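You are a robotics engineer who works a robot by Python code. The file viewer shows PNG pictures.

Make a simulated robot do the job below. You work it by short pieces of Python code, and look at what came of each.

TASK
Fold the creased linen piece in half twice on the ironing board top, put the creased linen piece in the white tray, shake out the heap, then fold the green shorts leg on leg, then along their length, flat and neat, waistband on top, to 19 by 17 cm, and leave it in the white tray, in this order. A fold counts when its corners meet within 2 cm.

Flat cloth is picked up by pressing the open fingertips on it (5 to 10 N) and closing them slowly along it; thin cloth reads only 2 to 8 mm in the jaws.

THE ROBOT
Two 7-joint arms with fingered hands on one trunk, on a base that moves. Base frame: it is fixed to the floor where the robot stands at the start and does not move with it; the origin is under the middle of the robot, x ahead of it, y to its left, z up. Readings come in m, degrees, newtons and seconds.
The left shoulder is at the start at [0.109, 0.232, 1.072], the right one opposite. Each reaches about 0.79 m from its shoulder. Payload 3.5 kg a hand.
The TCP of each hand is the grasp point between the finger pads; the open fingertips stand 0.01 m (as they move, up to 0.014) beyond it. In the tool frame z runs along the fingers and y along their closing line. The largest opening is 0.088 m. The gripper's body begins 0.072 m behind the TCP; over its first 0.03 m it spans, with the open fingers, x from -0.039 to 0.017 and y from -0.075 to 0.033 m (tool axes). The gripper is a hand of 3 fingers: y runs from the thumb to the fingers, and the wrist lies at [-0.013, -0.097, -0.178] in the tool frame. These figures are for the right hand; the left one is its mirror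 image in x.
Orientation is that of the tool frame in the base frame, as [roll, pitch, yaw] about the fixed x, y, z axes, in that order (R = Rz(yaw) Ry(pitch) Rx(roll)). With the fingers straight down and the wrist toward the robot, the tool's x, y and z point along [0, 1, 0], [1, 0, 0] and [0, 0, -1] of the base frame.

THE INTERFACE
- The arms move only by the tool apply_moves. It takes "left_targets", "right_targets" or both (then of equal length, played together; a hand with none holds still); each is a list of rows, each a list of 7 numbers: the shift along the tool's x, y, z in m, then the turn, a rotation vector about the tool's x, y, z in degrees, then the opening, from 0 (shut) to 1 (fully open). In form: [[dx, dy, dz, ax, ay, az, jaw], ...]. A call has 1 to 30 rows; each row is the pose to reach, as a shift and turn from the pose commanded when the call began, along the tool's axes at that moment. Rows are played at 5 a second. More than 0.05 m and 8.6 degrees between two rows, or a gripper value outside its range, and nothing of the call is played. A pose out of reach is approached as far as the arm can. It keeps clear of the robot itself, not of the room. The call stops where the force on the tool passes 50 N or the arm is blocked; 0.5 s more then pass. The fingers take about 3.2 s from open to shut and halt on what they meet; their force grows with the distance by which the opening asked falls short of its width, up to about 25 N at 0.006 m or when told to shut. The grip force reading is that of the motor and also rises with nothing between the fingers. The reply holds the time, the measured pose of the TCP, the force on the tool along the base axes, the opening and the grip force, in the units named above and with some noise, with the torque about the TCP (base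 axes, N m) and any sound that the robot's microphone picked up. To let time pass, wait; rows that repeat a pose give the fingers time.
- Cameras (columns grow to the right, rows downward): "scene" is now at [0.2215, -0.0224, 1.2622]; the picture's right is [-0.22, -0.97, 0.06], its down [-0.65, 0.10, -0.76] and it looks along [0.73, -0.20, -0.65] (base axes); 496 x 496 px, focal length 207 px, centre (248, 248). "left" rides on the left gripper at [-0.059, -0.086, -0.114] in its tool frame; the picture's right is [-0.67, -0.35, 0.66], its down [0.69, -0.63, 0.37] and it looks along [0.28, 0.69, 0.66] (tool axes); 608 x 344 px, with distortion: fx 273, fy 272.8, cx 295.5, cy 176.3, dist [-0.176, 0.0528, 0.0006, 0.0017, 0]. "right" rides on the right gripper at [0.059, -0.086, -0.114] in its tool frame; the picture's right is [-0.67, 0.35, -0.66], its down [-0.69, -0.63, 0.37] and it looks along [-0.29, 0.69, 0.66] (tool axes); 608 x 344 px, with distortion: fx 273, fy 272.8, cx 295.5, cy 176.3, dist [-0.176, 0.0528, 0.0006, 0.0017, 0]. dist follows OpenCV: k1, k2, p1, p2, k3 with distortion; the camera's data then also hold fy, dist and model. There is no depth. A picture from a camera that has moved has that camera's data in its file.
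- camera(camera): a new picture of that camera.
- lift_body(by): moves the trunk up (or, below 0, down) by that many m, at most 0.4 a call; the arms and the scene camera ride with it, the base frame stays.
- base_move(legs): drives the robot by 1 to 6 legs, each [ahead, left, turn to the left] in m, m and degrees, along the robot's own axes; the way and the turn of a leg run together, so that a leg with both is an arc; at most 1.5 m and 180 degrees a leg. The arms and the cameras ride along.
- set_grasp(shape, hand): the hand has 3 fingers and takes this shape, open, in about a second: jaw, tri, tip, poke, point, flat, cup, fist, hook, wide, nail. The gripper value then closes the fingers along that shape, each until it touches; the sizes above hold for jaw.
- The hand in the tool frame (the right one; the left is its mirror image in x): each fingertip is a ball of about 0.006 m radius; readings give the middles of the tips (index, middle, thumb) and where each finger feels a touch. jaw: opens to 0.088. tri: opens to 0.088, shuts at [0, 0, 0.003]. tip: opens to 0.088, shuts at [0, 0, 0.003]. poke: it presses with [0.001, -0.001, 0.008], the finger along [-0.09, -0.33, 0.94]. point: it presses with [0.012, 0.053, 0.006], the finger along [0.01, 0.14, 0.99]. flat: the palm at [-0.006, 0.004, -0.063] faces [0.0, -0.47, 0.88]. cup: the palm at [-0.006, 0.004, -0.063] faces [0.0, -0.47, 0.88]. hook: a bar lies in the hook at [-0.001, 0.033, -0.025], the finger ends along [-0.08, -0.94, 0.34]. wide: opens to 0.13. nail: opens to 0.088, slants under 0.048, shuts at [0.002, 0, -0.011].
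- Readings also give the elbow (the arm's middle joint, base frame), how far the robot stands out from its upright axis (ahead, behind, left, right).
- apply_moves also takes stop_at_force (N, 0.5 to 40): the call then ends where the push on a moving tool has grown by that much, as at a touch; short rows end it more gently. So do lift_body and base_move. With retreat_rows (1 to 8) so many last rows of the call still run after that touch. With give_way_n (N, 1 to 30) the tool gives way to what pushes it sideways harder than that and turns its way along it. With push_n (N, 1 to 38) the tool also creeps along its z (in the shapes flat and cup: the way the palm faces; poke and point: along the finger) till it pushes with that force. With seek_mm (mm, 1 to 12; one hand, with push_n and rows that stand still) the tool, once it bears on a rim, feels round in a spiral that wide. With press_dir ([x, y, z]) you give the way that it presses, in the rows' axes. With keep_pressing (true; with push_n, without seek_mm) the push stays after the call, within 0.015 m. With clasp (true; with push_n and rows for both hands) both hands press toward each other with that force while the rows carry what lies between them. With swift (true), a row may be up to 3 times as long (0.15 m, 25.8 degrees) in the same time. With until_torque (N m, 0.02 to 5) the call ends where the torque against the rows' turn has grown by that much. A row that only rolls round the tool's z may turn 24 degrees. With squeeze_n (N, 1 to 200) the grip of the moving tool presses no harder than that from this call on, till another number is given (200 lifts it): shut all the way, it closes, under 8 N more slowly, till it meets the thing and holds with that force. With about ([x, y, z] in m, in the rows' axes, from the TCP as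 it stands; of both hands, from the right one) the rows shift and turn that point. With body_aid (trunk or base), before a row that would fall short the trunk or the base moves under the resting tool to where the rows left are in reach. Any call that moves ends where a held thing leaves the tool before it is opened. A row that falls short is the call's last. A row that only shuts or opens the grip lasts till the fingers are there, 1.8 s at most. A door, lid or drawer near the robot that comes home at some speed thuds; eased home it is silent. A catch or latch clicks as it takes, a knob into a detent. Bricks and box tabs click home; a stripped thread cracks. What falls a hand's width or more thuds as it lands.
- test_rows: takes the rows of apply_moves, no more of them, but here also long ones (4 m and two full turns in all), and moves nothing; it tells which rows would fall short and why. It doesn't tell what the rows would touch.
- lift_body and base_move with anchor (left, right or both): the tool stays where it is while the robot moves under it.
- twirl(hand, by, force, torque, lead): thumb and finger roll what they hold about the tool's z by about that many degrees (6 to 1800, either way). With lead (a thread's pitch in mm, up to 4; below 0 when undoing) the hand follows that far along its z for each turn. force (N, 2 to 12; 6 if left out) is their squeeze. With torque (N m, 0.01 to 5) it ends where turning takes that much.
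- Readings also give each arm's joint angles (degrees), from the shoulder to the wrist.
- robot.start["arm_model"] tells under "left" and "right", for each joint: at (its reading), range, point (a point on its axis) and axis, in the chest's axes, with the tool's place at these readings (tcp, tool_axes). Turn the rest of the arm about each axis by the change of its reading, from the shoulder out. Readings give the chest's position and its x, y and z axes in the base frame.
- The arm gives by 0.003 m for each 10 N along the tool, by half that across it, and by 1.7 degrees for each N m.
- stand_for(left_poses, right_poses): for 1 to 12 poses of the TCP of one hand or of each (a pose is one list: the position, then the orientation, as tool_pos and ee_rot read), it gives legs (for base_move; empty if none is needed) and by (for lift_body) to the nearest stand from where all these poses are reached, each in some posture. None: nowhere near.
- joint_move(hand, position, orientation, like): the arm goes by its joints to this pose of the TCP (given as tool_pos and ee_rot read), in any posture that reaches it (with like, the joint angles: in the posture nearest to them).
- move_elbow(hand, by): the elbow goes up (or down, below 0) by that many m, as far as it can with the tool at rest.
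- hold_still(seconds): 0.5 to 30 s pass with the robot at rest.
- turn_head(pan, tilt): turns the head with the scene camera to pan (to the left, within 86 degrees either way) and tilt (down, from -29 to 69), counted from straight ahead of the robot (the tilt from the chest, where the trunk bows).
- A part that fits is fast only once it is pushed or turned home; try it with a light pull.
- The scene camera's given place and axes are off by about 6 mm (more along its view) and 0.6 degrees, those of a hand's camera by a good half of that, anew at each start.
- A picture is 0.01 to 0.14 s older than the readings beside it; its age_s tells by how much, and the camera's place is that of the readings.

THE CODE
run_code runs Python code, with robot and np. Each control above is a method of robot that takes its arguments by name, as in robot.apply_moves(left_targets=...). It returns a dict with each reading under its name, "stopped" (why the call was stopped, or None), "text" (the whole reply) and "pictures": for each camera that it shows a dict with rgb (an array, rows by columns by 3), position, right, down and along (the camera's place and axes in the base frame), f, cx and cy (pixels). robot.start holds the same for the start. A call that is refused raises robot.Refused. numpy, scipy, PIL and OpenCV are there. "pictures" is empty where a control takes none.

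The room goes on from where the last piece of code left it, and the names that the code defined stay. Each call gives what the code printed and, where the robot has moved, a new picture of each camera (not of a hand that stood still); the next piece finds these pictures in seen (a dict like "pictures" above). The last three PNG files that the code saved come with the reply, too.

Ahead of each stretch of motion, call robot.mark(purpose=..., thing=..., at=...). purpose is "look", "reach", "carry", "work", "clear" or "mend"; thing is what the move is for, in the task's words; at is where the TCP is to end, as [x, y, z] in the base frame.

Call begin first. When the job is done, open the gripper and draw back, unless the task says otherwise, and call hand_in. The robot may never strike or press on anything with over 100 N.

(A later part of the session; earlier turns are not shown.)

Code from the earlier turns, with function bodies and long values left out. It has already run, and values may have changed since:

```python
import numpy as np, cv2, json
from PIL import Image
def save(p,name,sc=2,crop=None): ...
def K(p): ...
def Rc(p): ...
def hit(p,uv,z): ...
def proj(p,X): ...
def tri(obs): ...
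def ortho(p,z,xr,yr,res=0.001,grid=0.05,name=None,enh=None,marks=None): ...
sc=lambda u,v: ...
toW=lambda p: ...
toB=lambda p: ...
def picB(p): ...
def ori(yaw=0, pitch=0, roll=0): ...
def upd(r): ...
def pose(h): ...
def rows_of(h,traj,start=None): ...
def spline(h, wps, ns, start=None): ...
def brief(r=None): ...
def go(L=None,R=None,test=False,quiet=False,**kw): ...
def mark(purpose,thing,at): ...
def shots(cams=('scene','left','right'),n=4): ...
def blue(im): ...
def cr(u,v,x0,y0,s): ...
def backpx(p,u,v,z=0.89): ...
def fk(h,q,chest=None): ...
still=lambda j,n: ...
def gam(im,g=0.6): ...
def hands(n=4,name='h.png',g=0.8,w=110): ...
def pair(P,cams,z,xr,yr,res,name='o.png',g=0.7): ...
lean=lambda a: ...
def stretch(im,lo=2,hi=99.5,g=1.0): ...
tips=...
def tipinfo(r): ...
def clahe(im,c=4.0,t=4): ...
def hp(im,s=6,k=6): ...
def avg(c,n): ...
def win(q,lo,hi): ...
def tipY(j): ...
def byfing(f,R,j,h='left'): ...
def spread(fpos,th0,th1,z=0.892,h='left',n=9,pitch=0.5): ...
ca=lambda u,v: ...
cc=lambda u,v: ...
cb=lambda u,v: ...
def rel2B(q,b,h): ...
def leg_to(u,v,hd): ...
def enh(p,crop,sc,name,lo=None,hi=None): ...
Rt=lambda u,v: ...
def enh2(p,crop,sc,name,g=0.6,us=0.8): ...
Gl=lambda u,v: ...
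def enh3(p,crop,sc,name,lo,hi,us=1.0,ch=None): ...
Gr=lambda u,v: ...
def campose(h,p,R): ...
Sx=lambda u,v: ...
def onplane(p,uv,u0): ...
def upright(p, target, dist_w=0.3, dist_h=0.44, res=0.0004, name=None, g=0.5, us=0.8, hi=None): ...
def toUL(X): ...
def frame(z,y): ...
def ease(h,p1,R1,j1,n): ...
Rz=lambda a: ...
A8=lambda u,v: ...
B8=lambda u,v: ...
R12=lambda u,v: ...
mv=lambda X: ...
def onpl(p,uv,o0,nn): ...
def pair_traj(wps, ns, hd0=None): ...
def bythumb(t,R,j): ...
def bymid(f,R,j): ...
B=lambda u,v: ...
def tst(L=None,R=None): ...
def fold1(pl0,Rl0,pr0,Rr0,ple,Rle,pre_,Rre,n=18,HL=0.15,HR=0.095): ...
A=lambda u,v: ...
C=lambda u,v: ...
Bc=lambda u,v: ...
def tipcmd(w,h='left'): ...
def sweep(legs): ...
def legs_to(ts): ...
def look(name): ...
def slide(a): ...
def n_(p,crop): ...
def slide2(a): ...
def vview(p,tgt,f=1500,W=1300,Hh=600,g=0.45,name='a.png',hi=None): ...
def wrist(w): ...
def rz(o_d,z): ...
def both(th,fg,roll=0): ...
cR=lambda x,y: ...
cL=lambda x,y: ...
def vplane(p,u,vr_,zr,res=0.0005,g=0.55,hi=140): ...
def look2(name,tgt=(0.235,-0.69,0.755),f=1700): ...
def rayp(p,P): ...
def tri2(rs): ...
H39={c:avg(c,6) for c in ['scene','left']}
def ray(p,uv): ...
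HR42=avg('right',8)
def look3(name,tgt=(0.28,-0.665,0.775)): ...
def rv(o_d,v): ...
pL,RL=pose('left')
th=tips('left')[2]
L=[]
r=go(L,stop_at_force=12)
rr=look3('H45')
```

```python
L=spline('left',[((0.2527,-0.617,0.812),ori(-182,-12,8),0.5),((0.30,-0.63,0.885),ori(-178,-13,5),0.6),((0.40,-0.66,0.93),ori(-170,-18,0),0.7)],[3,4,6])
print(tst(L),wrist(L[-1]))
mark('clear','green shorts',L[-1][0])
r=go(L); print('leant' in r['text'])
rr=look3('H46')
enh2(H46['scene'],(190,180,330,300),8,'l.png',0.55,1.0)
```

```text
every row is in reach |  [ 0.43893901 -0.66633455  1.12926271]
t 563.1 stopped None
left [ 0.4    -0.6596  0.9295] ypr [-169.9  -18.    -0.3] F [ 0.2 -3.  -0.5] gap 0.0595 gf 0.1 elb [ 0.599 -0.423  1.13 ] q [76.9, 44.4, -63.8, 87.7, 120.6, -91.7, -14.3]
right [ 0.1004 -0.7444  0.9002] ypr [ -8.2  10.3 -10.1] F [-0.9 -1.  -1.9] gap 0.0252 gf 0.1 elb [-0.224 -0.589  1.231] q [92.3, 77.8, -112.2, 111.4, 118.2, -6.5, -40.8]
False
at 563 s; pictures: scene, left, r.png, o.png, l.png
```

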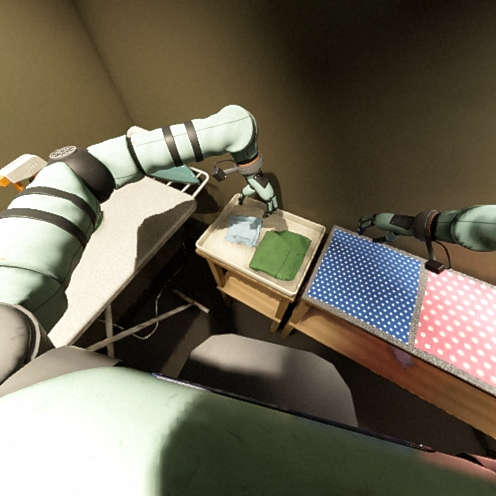

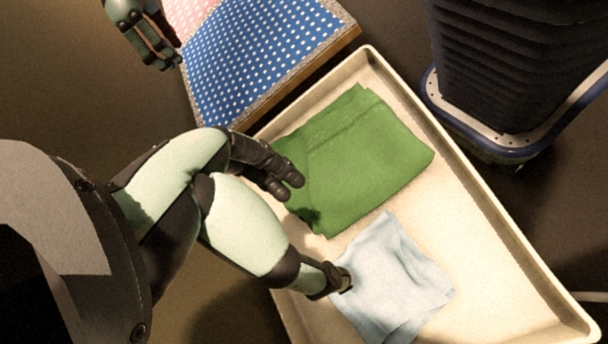

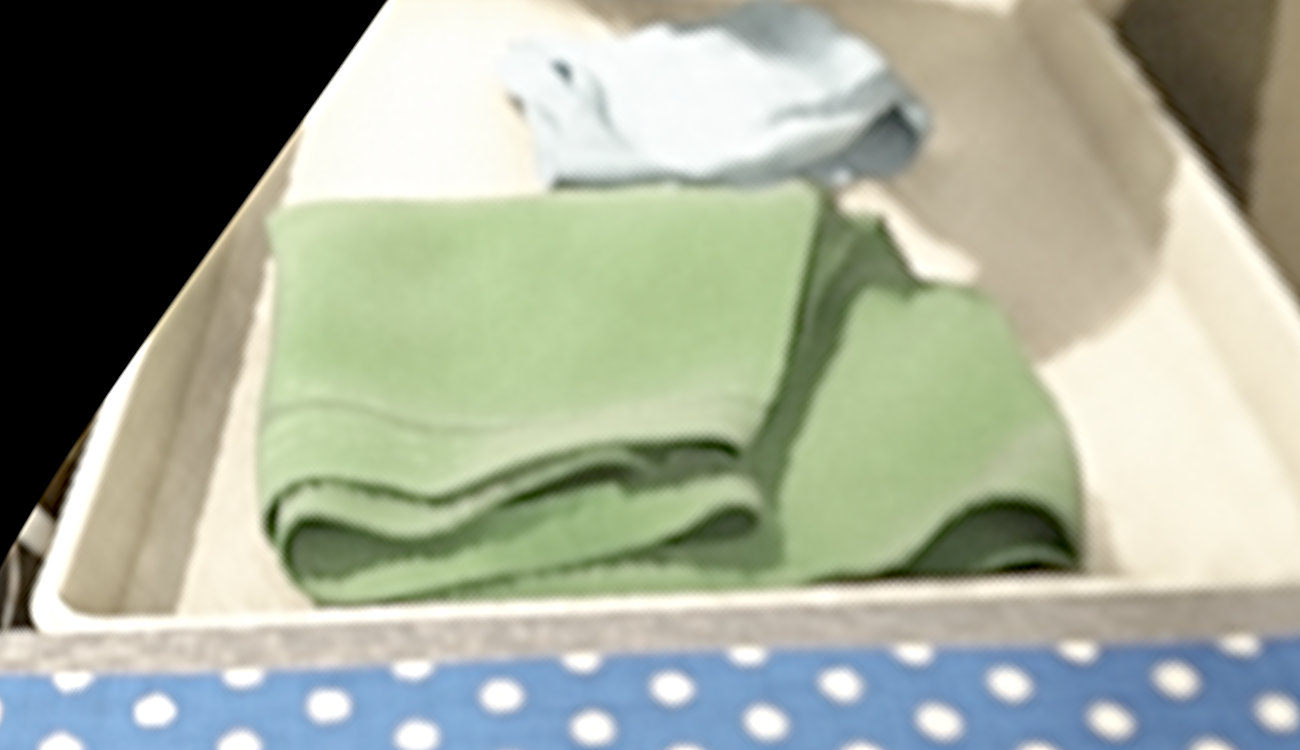

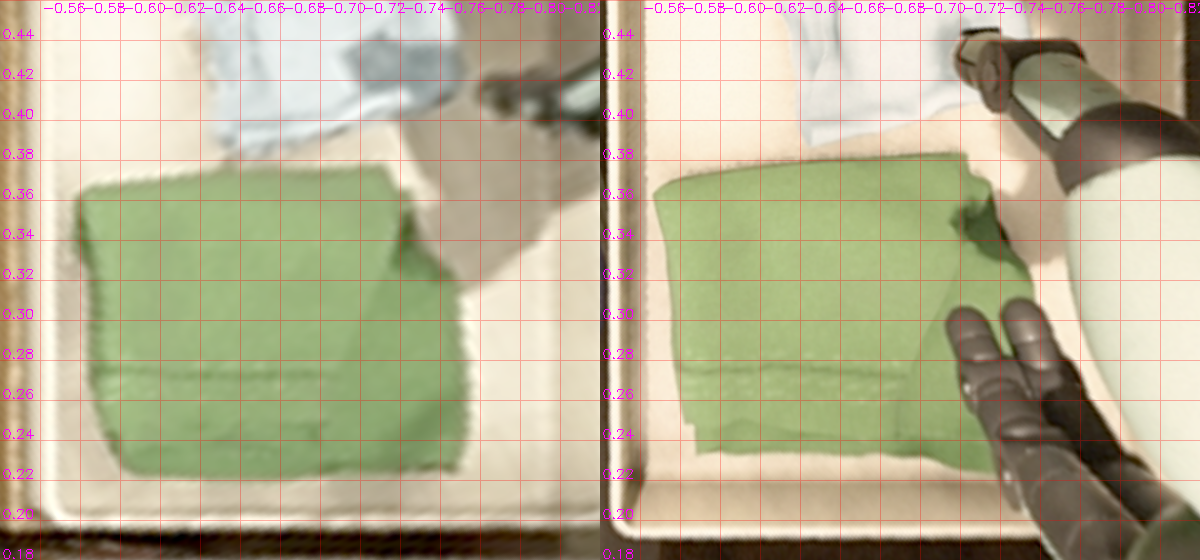

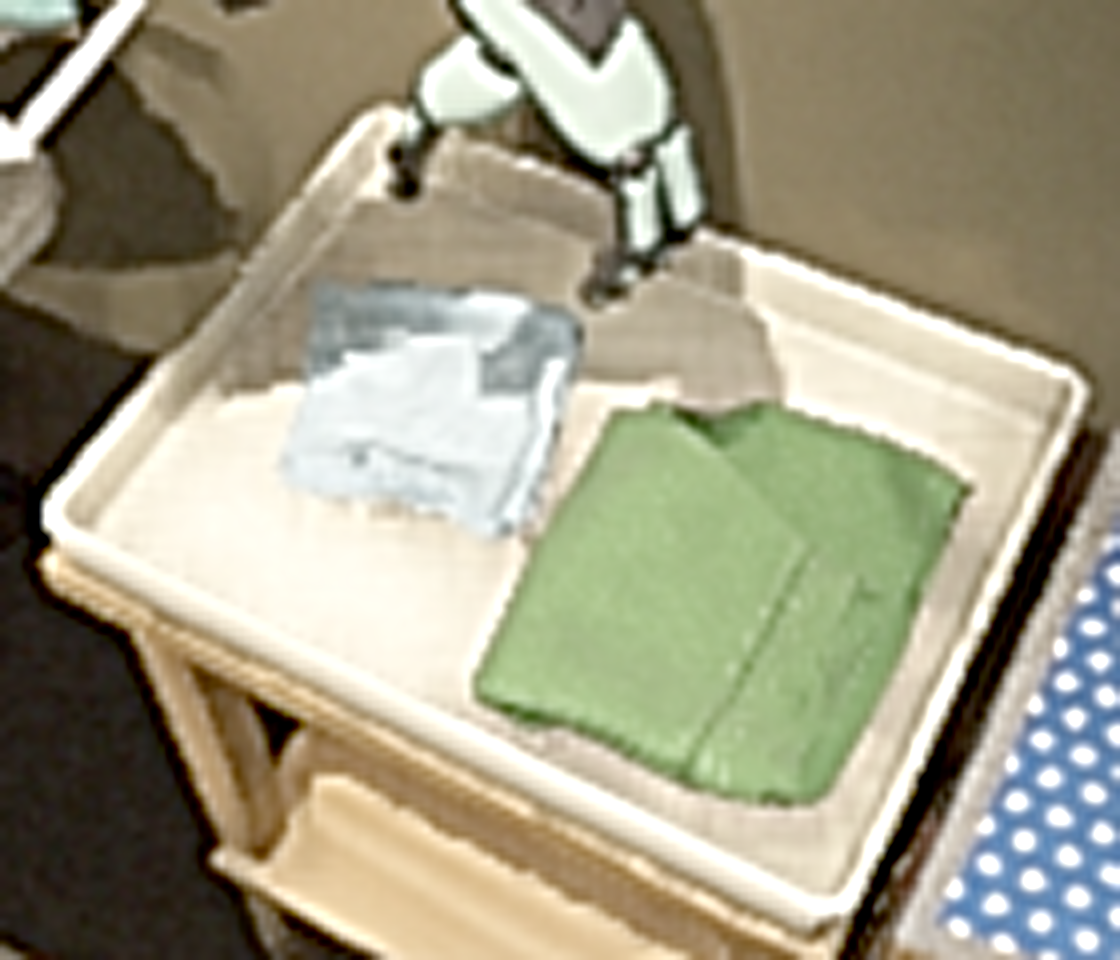

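```python
HL=avg('left',12); HRr=avg('right',12); HS=avg('scene',12)
rl=vview(HL,(0.29,-0.655,0.765),f=1700,W=1400,Hh=1000,name='l.png',g=0.6,hi=200)
rr=vview(HRr,(0.27,-0.665,0.765),f=2200,W=1500,Hh=800,name='r.png',g=0.6,hi=170)
rs=vview(HS,(0.30,-0.66,0.765),f=3600,W=1100,Hh=1000,name='s.png',g=0.7,hi=170)
```

```text
at 563 s; pictures: l.png, r.png, s.png
```

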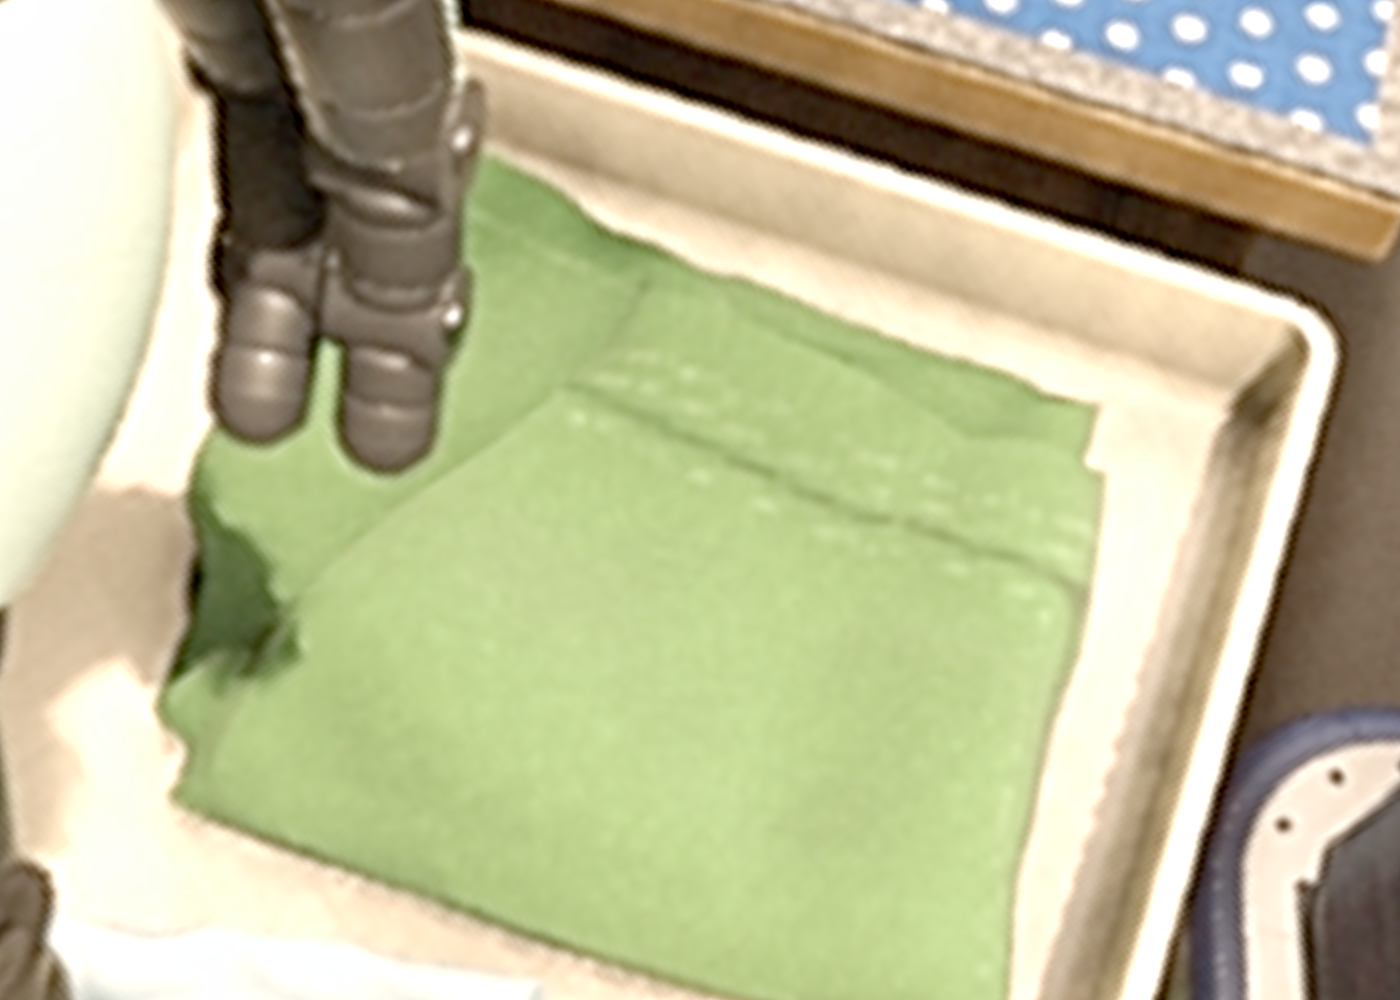

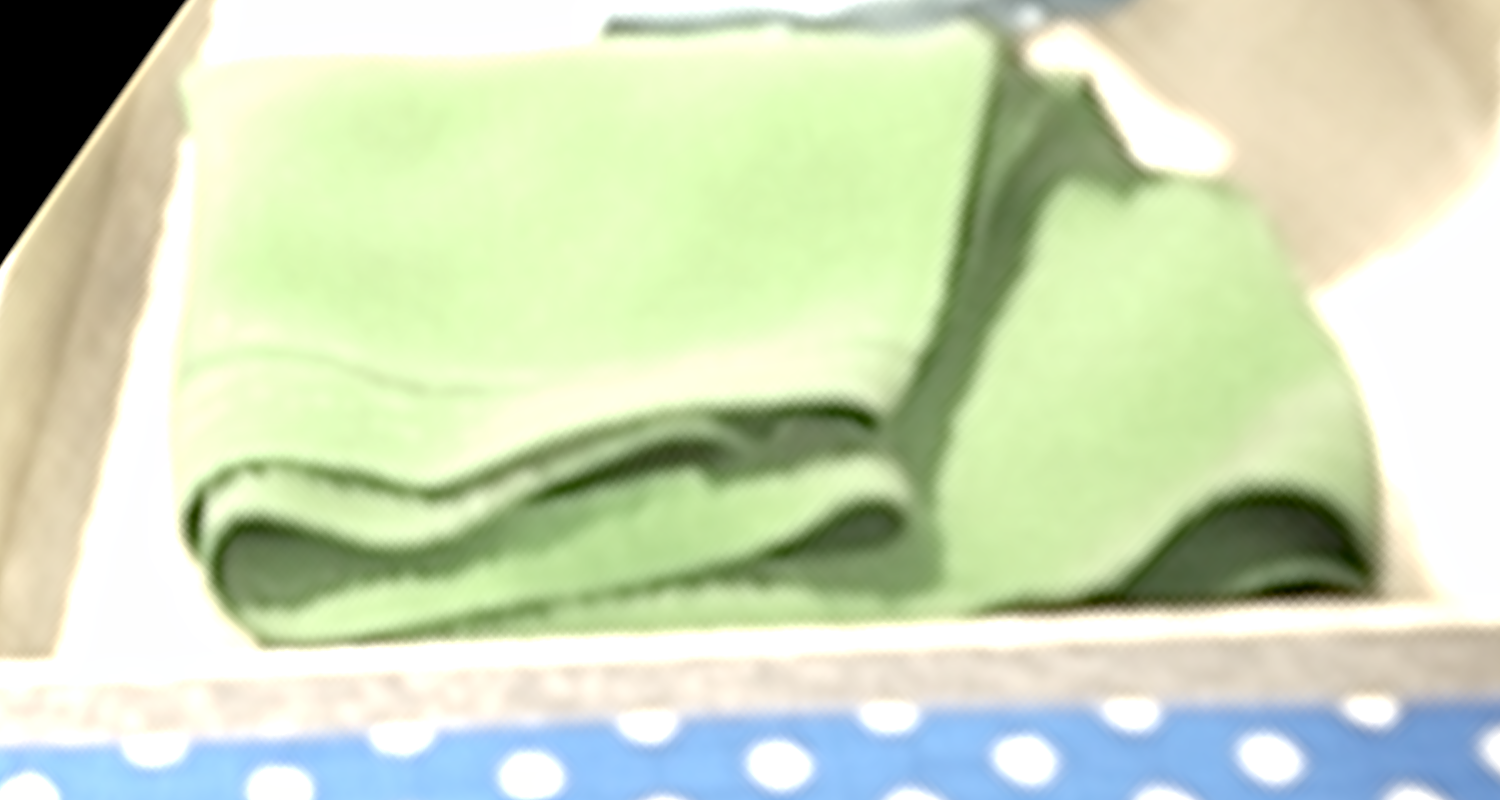

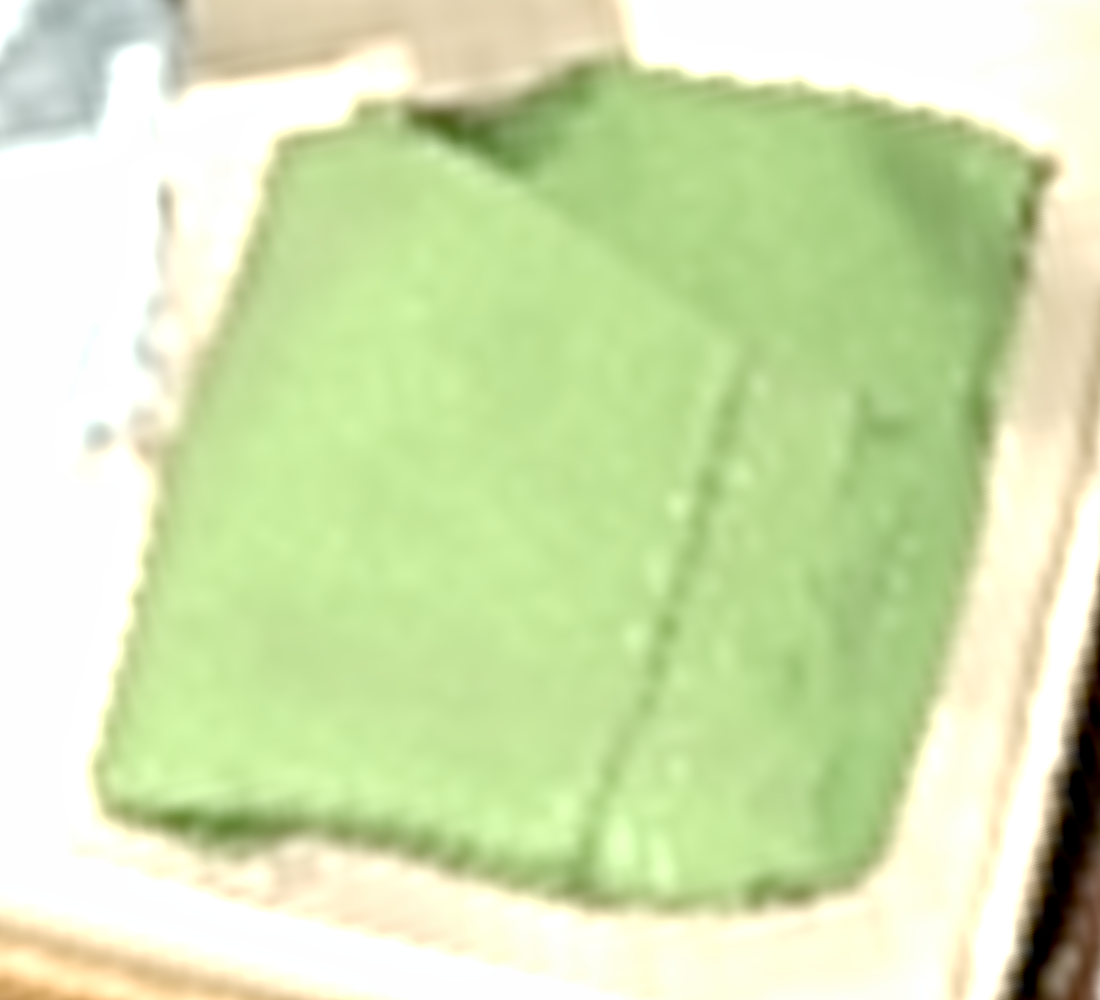

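```python
P={}
P['bandTopFar']=tri2([rr(880,430),rl(648,285)])
P['seamFar']=tri2([rr(925,350),rl(565,385)])
P['bandNearOut']=tri2([rr(185,525),rl(1103,475)])
P['bandNearIn']=tri2([rr(215,570),rl(1098,405)])
P['foldFar']=tri2([rr(997,45),rl(175,800)])
P['foldFar2']=tri2([rr(1085,80),rl(162,705)])
P['hump']=tri2([rr(265,460),rl(1030,440)])
P['bandMidTop']=tri2([rr(720,402),rl(740,310)])
P['bandDip']=tri2([rr(430,490),rl(960,435)])
for k,v in P.items(): print(k,v)
for z in (0.758,0.762,0.766,0.77): print('bandLowFar',z,rz(rr(905,525),z),'scene',rz(rs(905,430),z),'hemOuter',rz(rr(1372,585),z),rz(rs(1055,162),z))
print('scene check',rz(rs(745,345),P['seamFar'][0][2]),rz(rs(865,400),P['bandTopFar'][0][2]),rz(rs(280,145),P['foldFar'][0][2]))
def sil(p,z,box=((0.19,0.42),(-0.80,-0.54)),res=0.0005):
    im=ortho(p,z,box[0],box[1],res=res,grid=None).astype(float)
    g=im[...,1]/(im.sum(-1)+1); m=(g>0.40).astype(np.uint8); m=cv2.morphologyEx(m,cv2.MORPH_OPEN,np.ones((5,5),np.uint8))
    c=max(cv2.findContours(m,cv2.RETR_EXTERNAL,cv2.CHAIN_APPROX_NONE)[0],key=cv2.contourArea)[:,0].astype(float)
    return np.stack([box[0][1]-c[:,1]*res,box[1][1]-c[:,0]*res],1),m
for z in (0.755,0.762):
    c,m=sil(HS,z)
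    rect=cv2.minAreaRect((c*1000).astype(np.float32)); print(z,rect,'area',m.sum()*0.25/100)
    for a in (0,3,6,9):
        ca,sa=np.cos(np.radians(a)),np.sin(np.radians(a)); print('  ',a,np.ptp(c@[ca,sa]).round(4),np.ptp(c@[-sa,ca]).round(4))
Image.fromarray(m*255).save('a.png')
```

```text
bandTopFar (array([ 0.252 , -0.683 ,  0.7736]), [0.0002, 0.0002])
seamFar (array([ 0.2774, -0.6917,  0.7675]), [0.0013, 0.0013])
bandNearOut (array([ 0.2503, -0.5815,  0.7608]), [0.0011, 0.0011])
bandNearIn (array([ 0.2371, -0.5878,  0.7642]), [0.0006, 0.0006])
foldFar (array([ 0.3833, -0.72  ,  0.7593]), [0.0011, 0.0011])
foldFar2 (array([ 0.3681, -0.7336,  0.7596]), [0.0003, 0.0003])
hump (array([ 0.2537, -0.5959,  0.7702]), [0.0028, 0.0028])
bandMidTop (array([ 0.2537, -0.6608,  0.7788]), [0.0009, 0.0009])
bandDip (array([ 0.2543, -0.6144,  0.7624]), [0.002, 0.002])
bandLowFar 0.758 [ 0.248 -0.687  0.758] scene [ 0.239 -0.698  0.758] hemOuter [ 0.232 -0.754  0.758] [ 0.224 -0.768  0.758]
bandLowFar 0.762 [ 0.244 -0.687  0.762] scene [ 0.239 -0.695  0.762] hemOuter [ 0.228 -0.752  0.762] [ 0.224 -0.765  0.762]
bandLowFar 0.766 [ 0.24  -0.686  0.766] scene [ 0.239 -0.693  0.766] hemOuter [ 0.225 -0.75   0.766] [ 0.224 -0.762  0.766]
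bandLowFar 0.77 [ 0.236 -0.685  0.77 ] scene [ 0.238 -0.69   0.77 ] hemOuter [ 0.221 -0.748  0.77 ] [ 0.224 -0.759  0.77 ]
scene check [ 0.273 -0.702  0.768] [ 0.247 -0.693  0.774] [ 0.376 -0.728  0.759]
0.755 ((297.854736328125, -677.00341796875), (152.62767028808594, 190.12646484375), 3.122130870819092) area 259.575
   0 0.1535 0.1945
   3 0.1526 0.1903
   6 0.1576 0.1862
   9 0.1651 0.1865
0.762 ((296.82305908203125, -672.8153686523438), (150.71205139160156, 187.76605224609375), 3.1798300743103027) area 253.58
   0 0.1515 0.192
   3 0.1506 0.188
   6 0.1555 0.1841
   9 0.1629 0.1843
at 563 s; pictures: a.png
```

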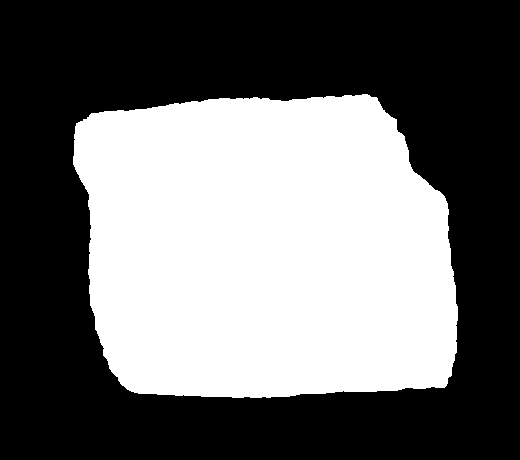

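```python
def gmask(p,th=0.385):
    im=cv2.GaussianBlur(p['f32'],(0,0),0.6); return im[...,1]/(im.sum(-1)+1)
def edge_v(p,u,z,v0,v1):
    vs=np.linspace(v0,v1,161); uv=proj(p,np.stack([np.full_like(vs,u),vs,np.full_like(vs,z)],1)).astype(np.float32)
    c=cv2.remap(p['f32'],uv[None,:,0],uv[None,:,1],cv2.INTER_LINEAR)[0][:,2]
    g=np.gradient(cv2.GaussianBlur(np.log(c[None]+3),(0,0),2)[0]); i=np.argmax(g); return round(vs[i],4)
print('far edge')
for u in (0.24,0.26,0.28,0.30,0.32):
    for z in (0.755,0.762):
        print(u,z,[edge_v(p,u,z,-0.735,-0.785) for p in (HR42,HRr,H43['left'],H44['left'],HS)])
print([np.round(p['position'],3) for p in (HR42,HRr,H43['left'],H44['left'],HS,HL)])
print('near edge')
for u in (0.24,0.26,0.28,0.30,0.32,0.335,0.35,0.36,0.365):
    print(u,[edge_v(p,u,0.757,-0.60,-0.56) for p in (HL,H45['left'],HRr,HS)])
```

```text
far edge
0.24 0.755 [np.float64(-0.7591), np.float64(-0.7553), np.float64(-0.7697), np.float64(-0.7731), np.float64(-0.7744)]
0.24 0.762 [np.float64(-0.7556), np.float64(-0.7519), np.float64(-0.7603), np.float64(-0.7619), np.float64(-0.7688)]
0.26 0.755 [np.float64(-0.7675), np.float64(-0.7628), np.float64(-0.74), np.float64(-0.7688), np.float64(-0.7731)]
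0.26 0.762 [np.float64(-0.7634), np.float64(-0.7606), np.float64(-0.7594), np.float64(-0.7584), np.float64(-0.7681)]
0.28 0.755 [np.float64(-0.7681), np.float64(-0.7653), np.float64(-0.7653), np.float64(-0.7653), np.float64(-0.7762)]
0.28 0.762 [np.float64(-0.7628), np.float64(-0.7612), np.float64(-0.7562), np.float64(-0.7544), np.float64(-0.7706)]
0.3 0.755 [np.float64(-0.7653), np.float64(-0.7631), np.float64(-0.7625), np.float64(-0.7362), np.float64(-0.7712)]
0.3 0.762 [np.float64(-0.7597), np.float64(-0.7656), np.float64(-0.7534), np.float64(-0.7409), np.float64(-0.7653)]
0.32 0.755 [np.float64(-0.7634), np.float64(-0.7834), np.float64(-0.7616), np.float64(-0.735), np.float64(-0.77)]
0.32 0.762 [np.float64(-0.7584), np.float64(-0.7541), np.float64(-0.7525), np.float64(-0.735), np.float64(-0.7641)]
[array([ 0.129, -0.656,  0.922]), array([ 0.01 , -0.653,  0.985]), array([ 0.323, -0.532,  0.934]), array([ 0.314, -0.535,  0.903]), array([ 0.207, -0.331,  1.355]), array([ 0.435, -0.593,  1.064])]
near edge
0.24 [np.float64(-0.5875), np.float64(-0.5875), np.float64(-0.5858), np.float64(-0.5932)]
0.26 [np.float64(-0.5795), np.float64(-0.5785), np.float64(-0.5792), np.float64(-0.5868)]
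0.28 [np.float64(-0.5762), np.float64(-0.575), np.float64(-0.5728), np.float64(-0.5838)]
0.3 [np.float64(-0.5752), np.float64(-0.5752), np.float64(-0.5708), np.float64(-0.5848)]
0.32 [np.float64(-0.5738), np.float64(-0.5745), np.float64(-0.57), np.float64(-0.5843)]
0.335 [np.float64(-0.5728), np.float64(-0.571), np.float64(-0.5682), np.float64(-0.5802)]
0.35 [np.float64(-0.5688), np.float64(-0.5922), np.float64(-0.5668), np.float64(-0.5795)]
0.36 [np.float64(-0.5665), np.float64(-0.5738), np.float64(-0.5715), np.float64(-0.5782)]
0.365 [np.float64(-0.5678), np.float64(-0.562), np.float64(-0.5718), np.float64(-0.5835)]
at 563 s; pictures: none, as the robot has not moved
```

```python
items=[]
for k,v in list(globals().items()):
    if isinstance(v,dict):
        if 'rgb' in v and 'position' in v: items.append((k,None,v))
        else:
            for c in ('scene','left','right'):
                if c in v and isinstance(v[c],dict) and 'rgb' in v[c]: items.append((k,c,v[c]))
sc=[(k,p) for k,c,p in items if p['rgb'].shape[0]==496]
print(len(sc),[k for k,p in sc])
th=[]
for k,p in sc:
    im=cv2.resize(gam(p['rgb'])[100:400,100:400],(150,150)); cv2.putText(im,k,(2,12),0,0.45,(255,0,0),1); th.append(im)
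while len(th)%10: th.append(np.zeros((150,150,3),np.uint8))
Image.fromarray(np.vstack([np.hstack(th[i:i+10]) for i in range(0,len(th),10)])).save('a.png')
```

```text
104 ['seen', 'P0', 'S', 'SB', 'P1', 'P2', 'P3', 'P6', 'P8', 'P9', 'P10', 'P11', 'P13', 'P16', 'P17', 'P18', 'P19', 'P20', 'P21', 'S1', 'H', 'G1', 'G3', 'G4', 'G6', 'G7', 'G8', 'G9', 'G10', 'G11', 'G12', 'G13', 'G14', 'G15', 'G16', 'G17', 'G18', 'G19', 'G20', 'G21', 'G22', 'G23', 'G24', 'G26', 'G28', 'G29', 'G30', 'G31', 'G32', 'G33', 'G34', 'G35', 'G36', 'G37', 'G38', 'G42', 'G43', 'G44', 'G45', 'G46', 'G47', 'G48', 'G49', 'G50', 'H1', 'H2', 'H3', 'H4', 'H5', 'H6', 'H7', 'H8', 'H9', 'H10', 'H11', 'H12', 'H13', 'H14', 'H15', 'H16', 'H18', 'H20', 'H21', 'H22', 'H24', 'H25', 'H26', 'H27', 'H30', 'H31', 'H32', 'H33', 'H34', 'H35', 'H36', 'H37', 'H39', 'H40', 'H42', 'H43', 'H44', 'H45', 'H46', 'HS']
at 563 s; pictures: a.png
```

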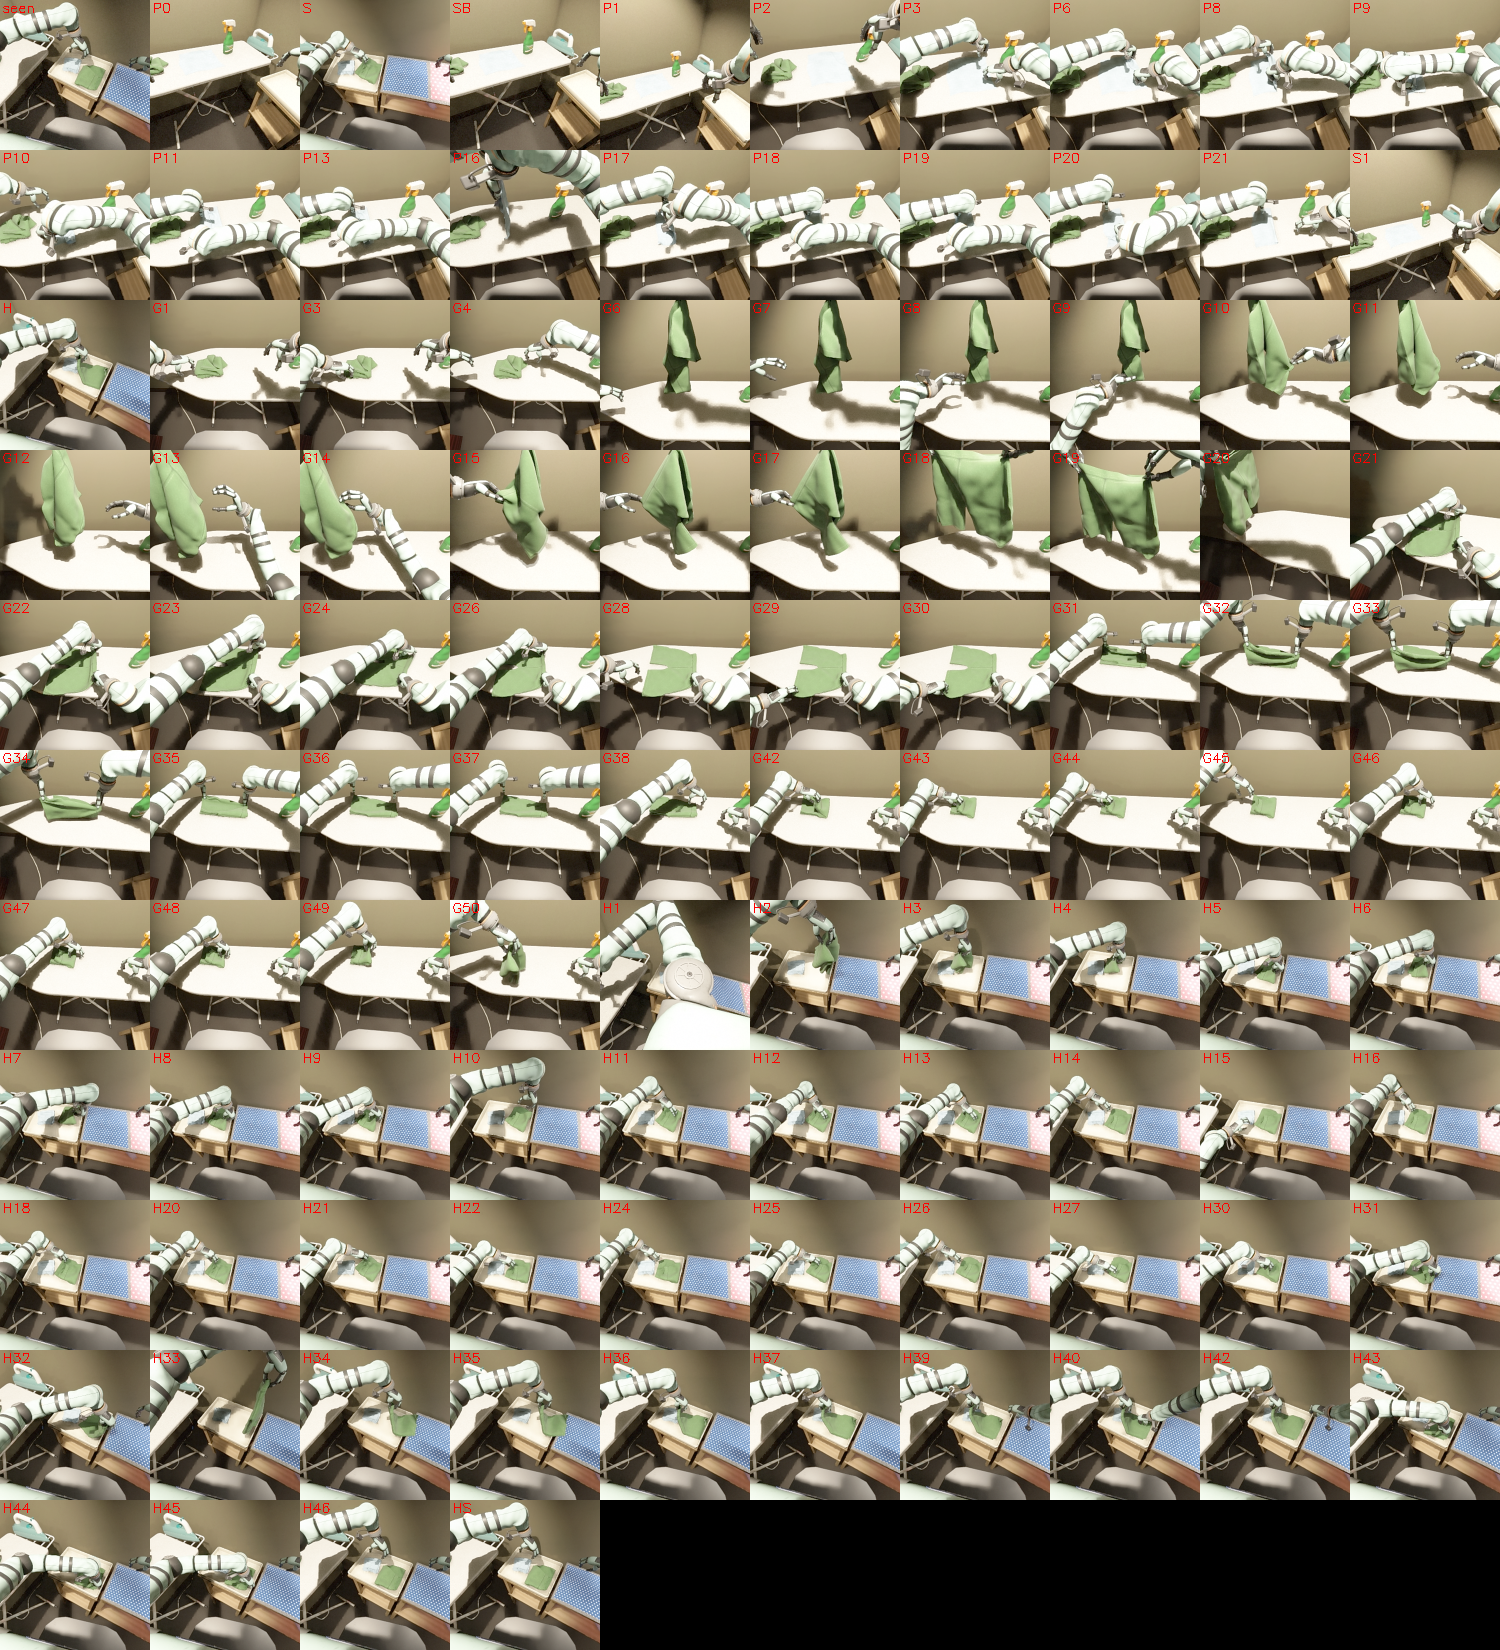

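```python
ims=[]
for k in ('G29','G37','G45'):
    p=globals()[k]['scene']; 
    m=gam(p['rgb']).astype(float); g=(m[...,1]>m[...,0]+12)&(m[...,1]>m[...,2]+30); ys,xs=np.nonzero(g[:, :340]); c=hit(p,(np.median(xs),np.median(ys)),0.885); print(k,c)
    u0=round(c[0]/0.02)*0.02; v0=round(c[1]/0.02)*0.02
    ims.append(ortho(p,0.884,(u0-0.24,u0+0.24),(v0-0.2,v0+0.2),res=0.0008,grid=0.04,enh=gam)[:600,:500])
save(np.hstack(ims),'o.png',1)
```

```text
G29 [ 0.72463009 -0.03045059  0.885     ]
G37 [ 0.8421231  -0.02732246  0.885     ]
G45 [0.85627419 0.01512167 0.885     ]
at 563 s; pictures: o.png
```

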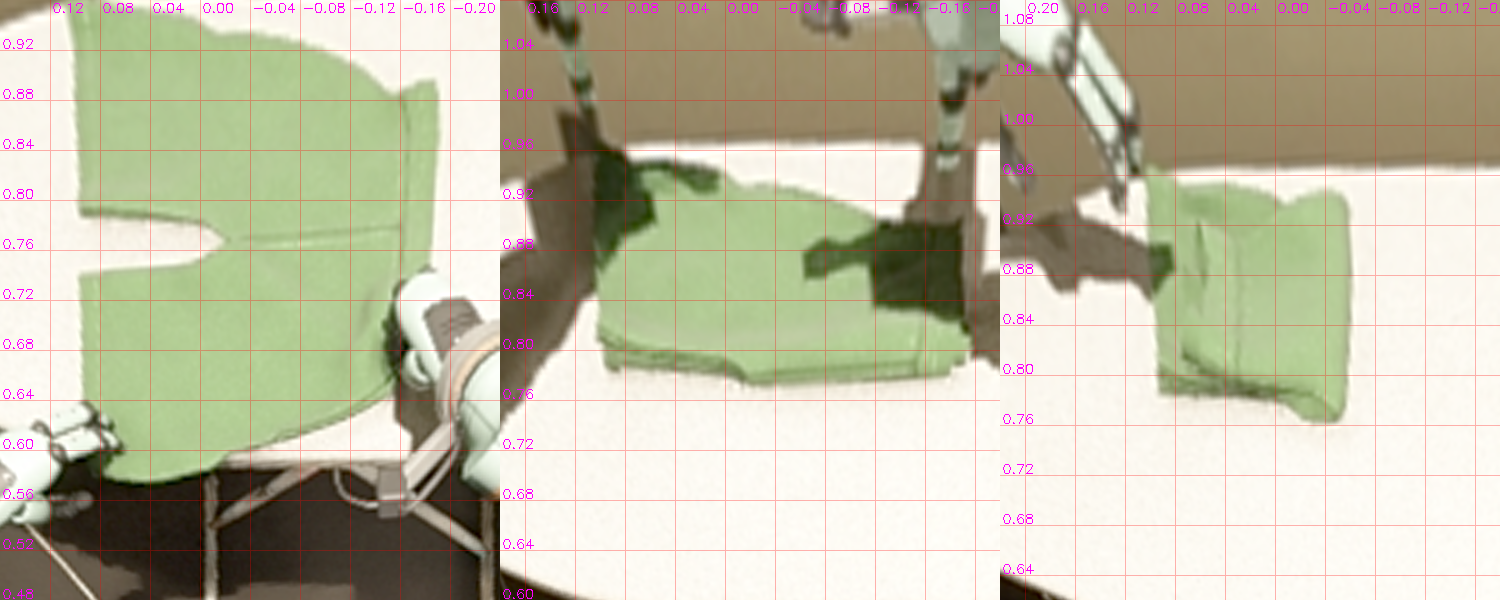

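```python
Ra=ori(-176,0,5); j=0.8
pc=np.array([0.313,-0.654,0.7635])
L=spline('left',[((0.33,-0.648,0.84),ori(-174,-6,4),j),((0.313,-0.648,0.792),Ra,j),(pc,Ra,j)],[5,3,4])
print(tst(L), wrist(L[-1]))
for t in ([0,-tipY(j),0.0025],[0.002,tipY(j),0.003]): print((pc+Ra@np.array(t)).round(4))
Rb=ori(-180,0,5); pe=np.array([0.312,-0.715,0.7615])
print(tst(L+[(pe,Rb,j)]), wrist((pe,Rb)))
for p in (HR42,HRr,HL,H39['left']):
    im=ortho(p,0.7465,(0.24,0.36),(-0.85,-0.77),res=0.0005,grid=None); pr=im[60:140].mean((0,2)); g=np.gradient(cv2.GaussianBlur(pr[None],(0,0),2)[0]); print(round(-0.77-np.argmin(g[30:120])*0.0005-0.015,4), pr[::10].round())
```

```text
every row is in reach |  [ 0.40958491 -0.64467667  0.94195568]
[ 0.3538 -0.6514  0.761 ]
[ 0.2724 -0.6591  0.7607]
every row is in reach |  [ 0.409      -0.71243681  0.93995568]
-0.8175 [139. 228. 230. 230. 230. 229. 230. 229. 233. 225. 203. 207. 211. 212.
 213. 214.]
-0.816 [180. 208. 219. 226. 232. 233. 231. 228. 231. 219. 201. 206. 211. 214.
 223. 193.]
-0.785 [171. 207. 193. 155. 167. 184. 194. 200. 205. 209. 211. 213. 214. 215.
 216. 216.]
-0.8205 [115. 157. 182. 189. 195. 200. 204. 207. 209. 211. 213. 213. 214. 215.
 216. 220.]
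at 563 s; pictures: scene
```

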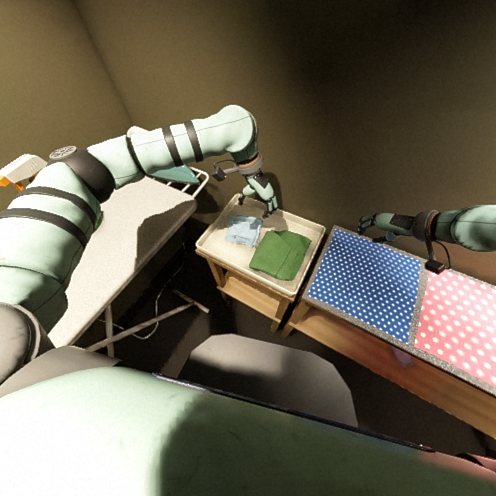

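```python
mark('reach','green shorts',pc)
r=go(L,stop_at_force=None) if False else go(L)
print(np.round(tips('left'),4))
rr=look3('H47')
```

```text
t 565.9 stopped None
left [ 0.3134 -0.6544  0.7645] ypr [-1.761e+02 -1.000e-01  5.100e+00] F [1.  1.1 2.6] gap 0.0691 gf 0.0 elb [ 0.549 -0.396  0.998] q [54.4, 28.8, -58.5, 76.2, 104.4, -68.4, -45.3]
right [ 0.1003 -0.744   0.9004] ypr [ -8.2  10.3 -10.1] F [-0.8 -1.1 -1.9] gap 0.0252 gf 0.1 elb [-0.224 -0.589  1.231] q [92.2, 77.7, -112.1, 111.3, 118.3, -6.6, -40.9]
[[ 0.2706 -0.6518  0.7609]
 [ 0.2732 -0.6668  0.7623]
 [ 0.3556 -0.6515  0.7622]]
at 566 s; pictures: scene, left, r.png, o.png, l.png
```

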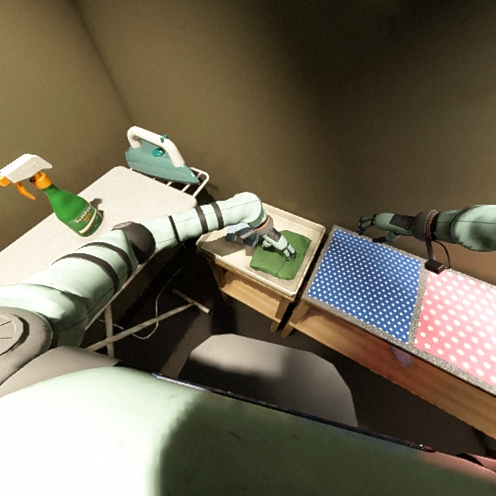

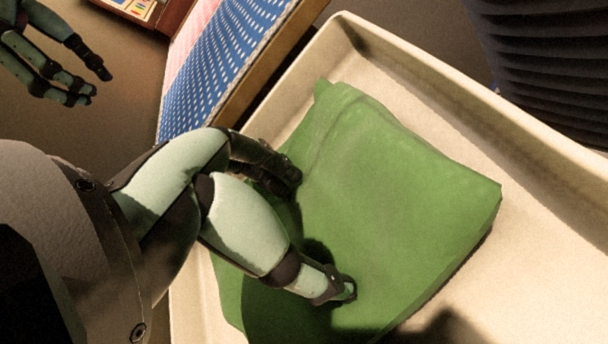

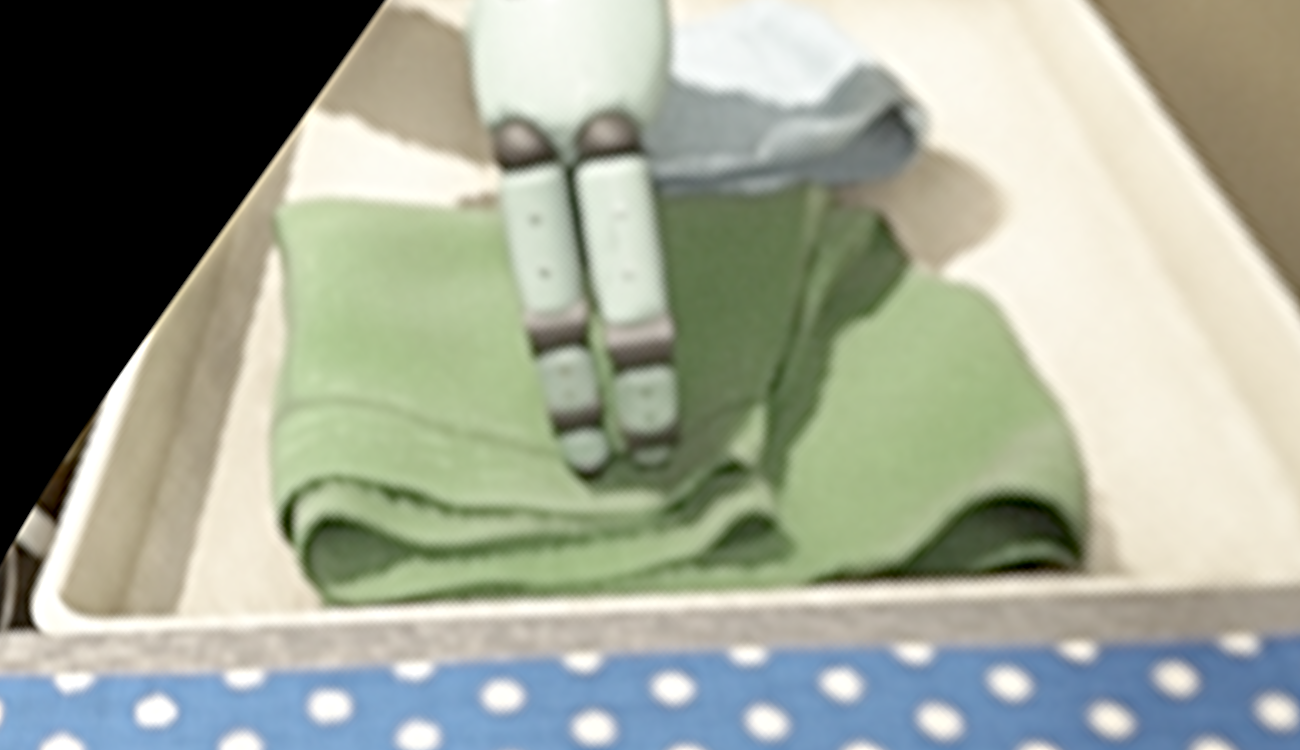

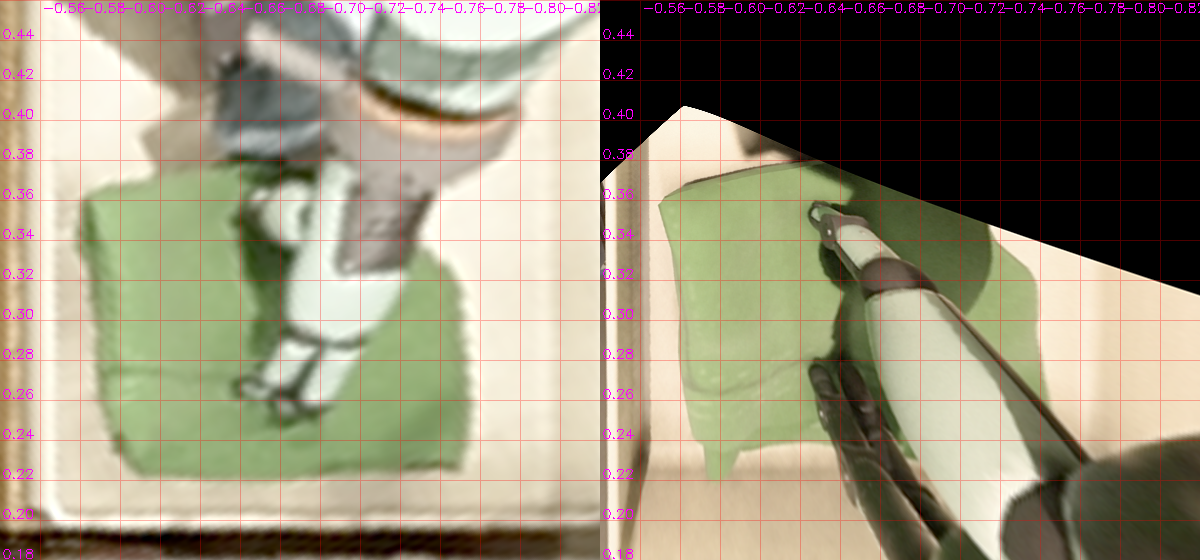

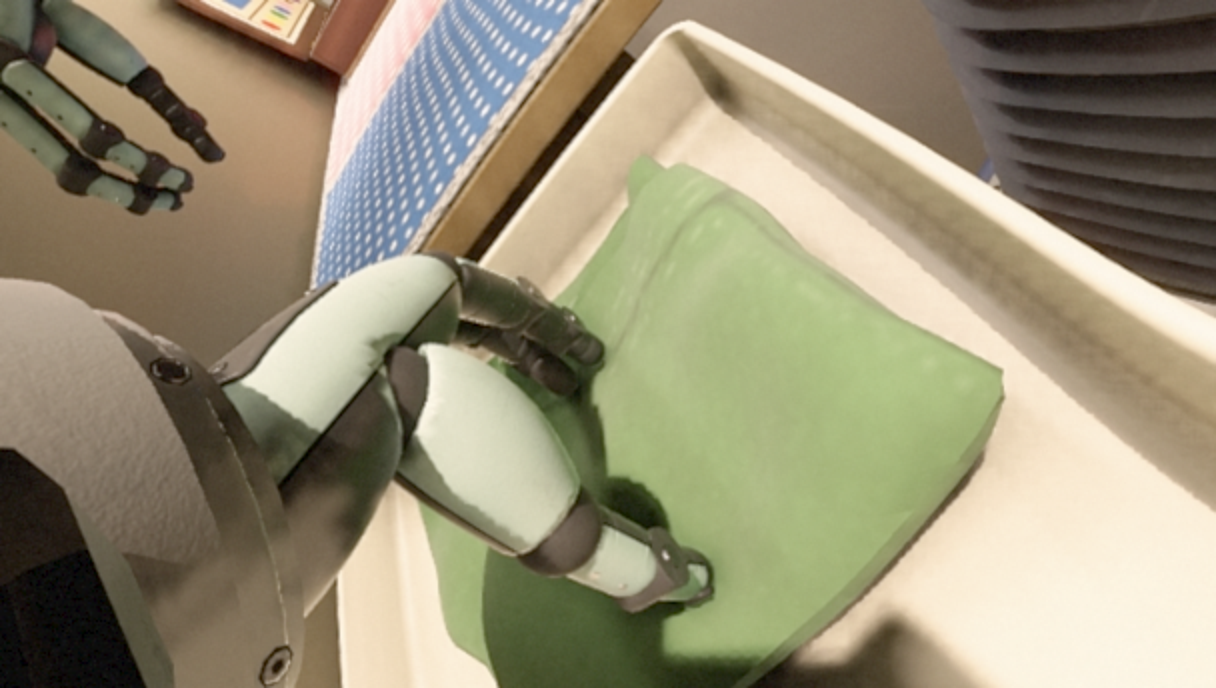

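```python
p0,R0_=pose('left')
pe=np.array([0.312,-0.704,p0[2]-0.001])
L=ease('left',pe,ori(-180,0,5),0.8,10)
mark('work','green shorts',pe)
r=go(L,push_n=5); print('leant' in r['text'],np.round(tips('left'),4))
rr=look3('H48',(0.28,-0.715,0.765))
```

```text
t 568.6 stopped None
left [ 0.3107 -0.7042  0.7636] ypr [180.    0.3   5. ] F [-0.4  0.5  4.5] gap 0.0537 gf 0.8 elb [ 0.499 -0.435  1.01 ] q [60.8, 19.0, -55.3, 54.3, 112.4, -75.0, -58.6]
right [ 0.1001 -0.744   0.9003] ypr [ -8.2  10.3 -10.1] F [-0.8 -1.2 -1.9] gap 0.0252 gf 0.0 elb [-0.224 -0.589  1.231] q [92.2, 77.7, -112.0, 111.3, 118.3, -6.6, -40.9]
False [[ 0.278  -0.6994  0.7599]
 [ 0.2786 -0.7132  0.7613]
 [ 0.3428 -0.7042  0.7603]]
at 569 s; pictures: scene, left, r.png, o.png, l.png
```

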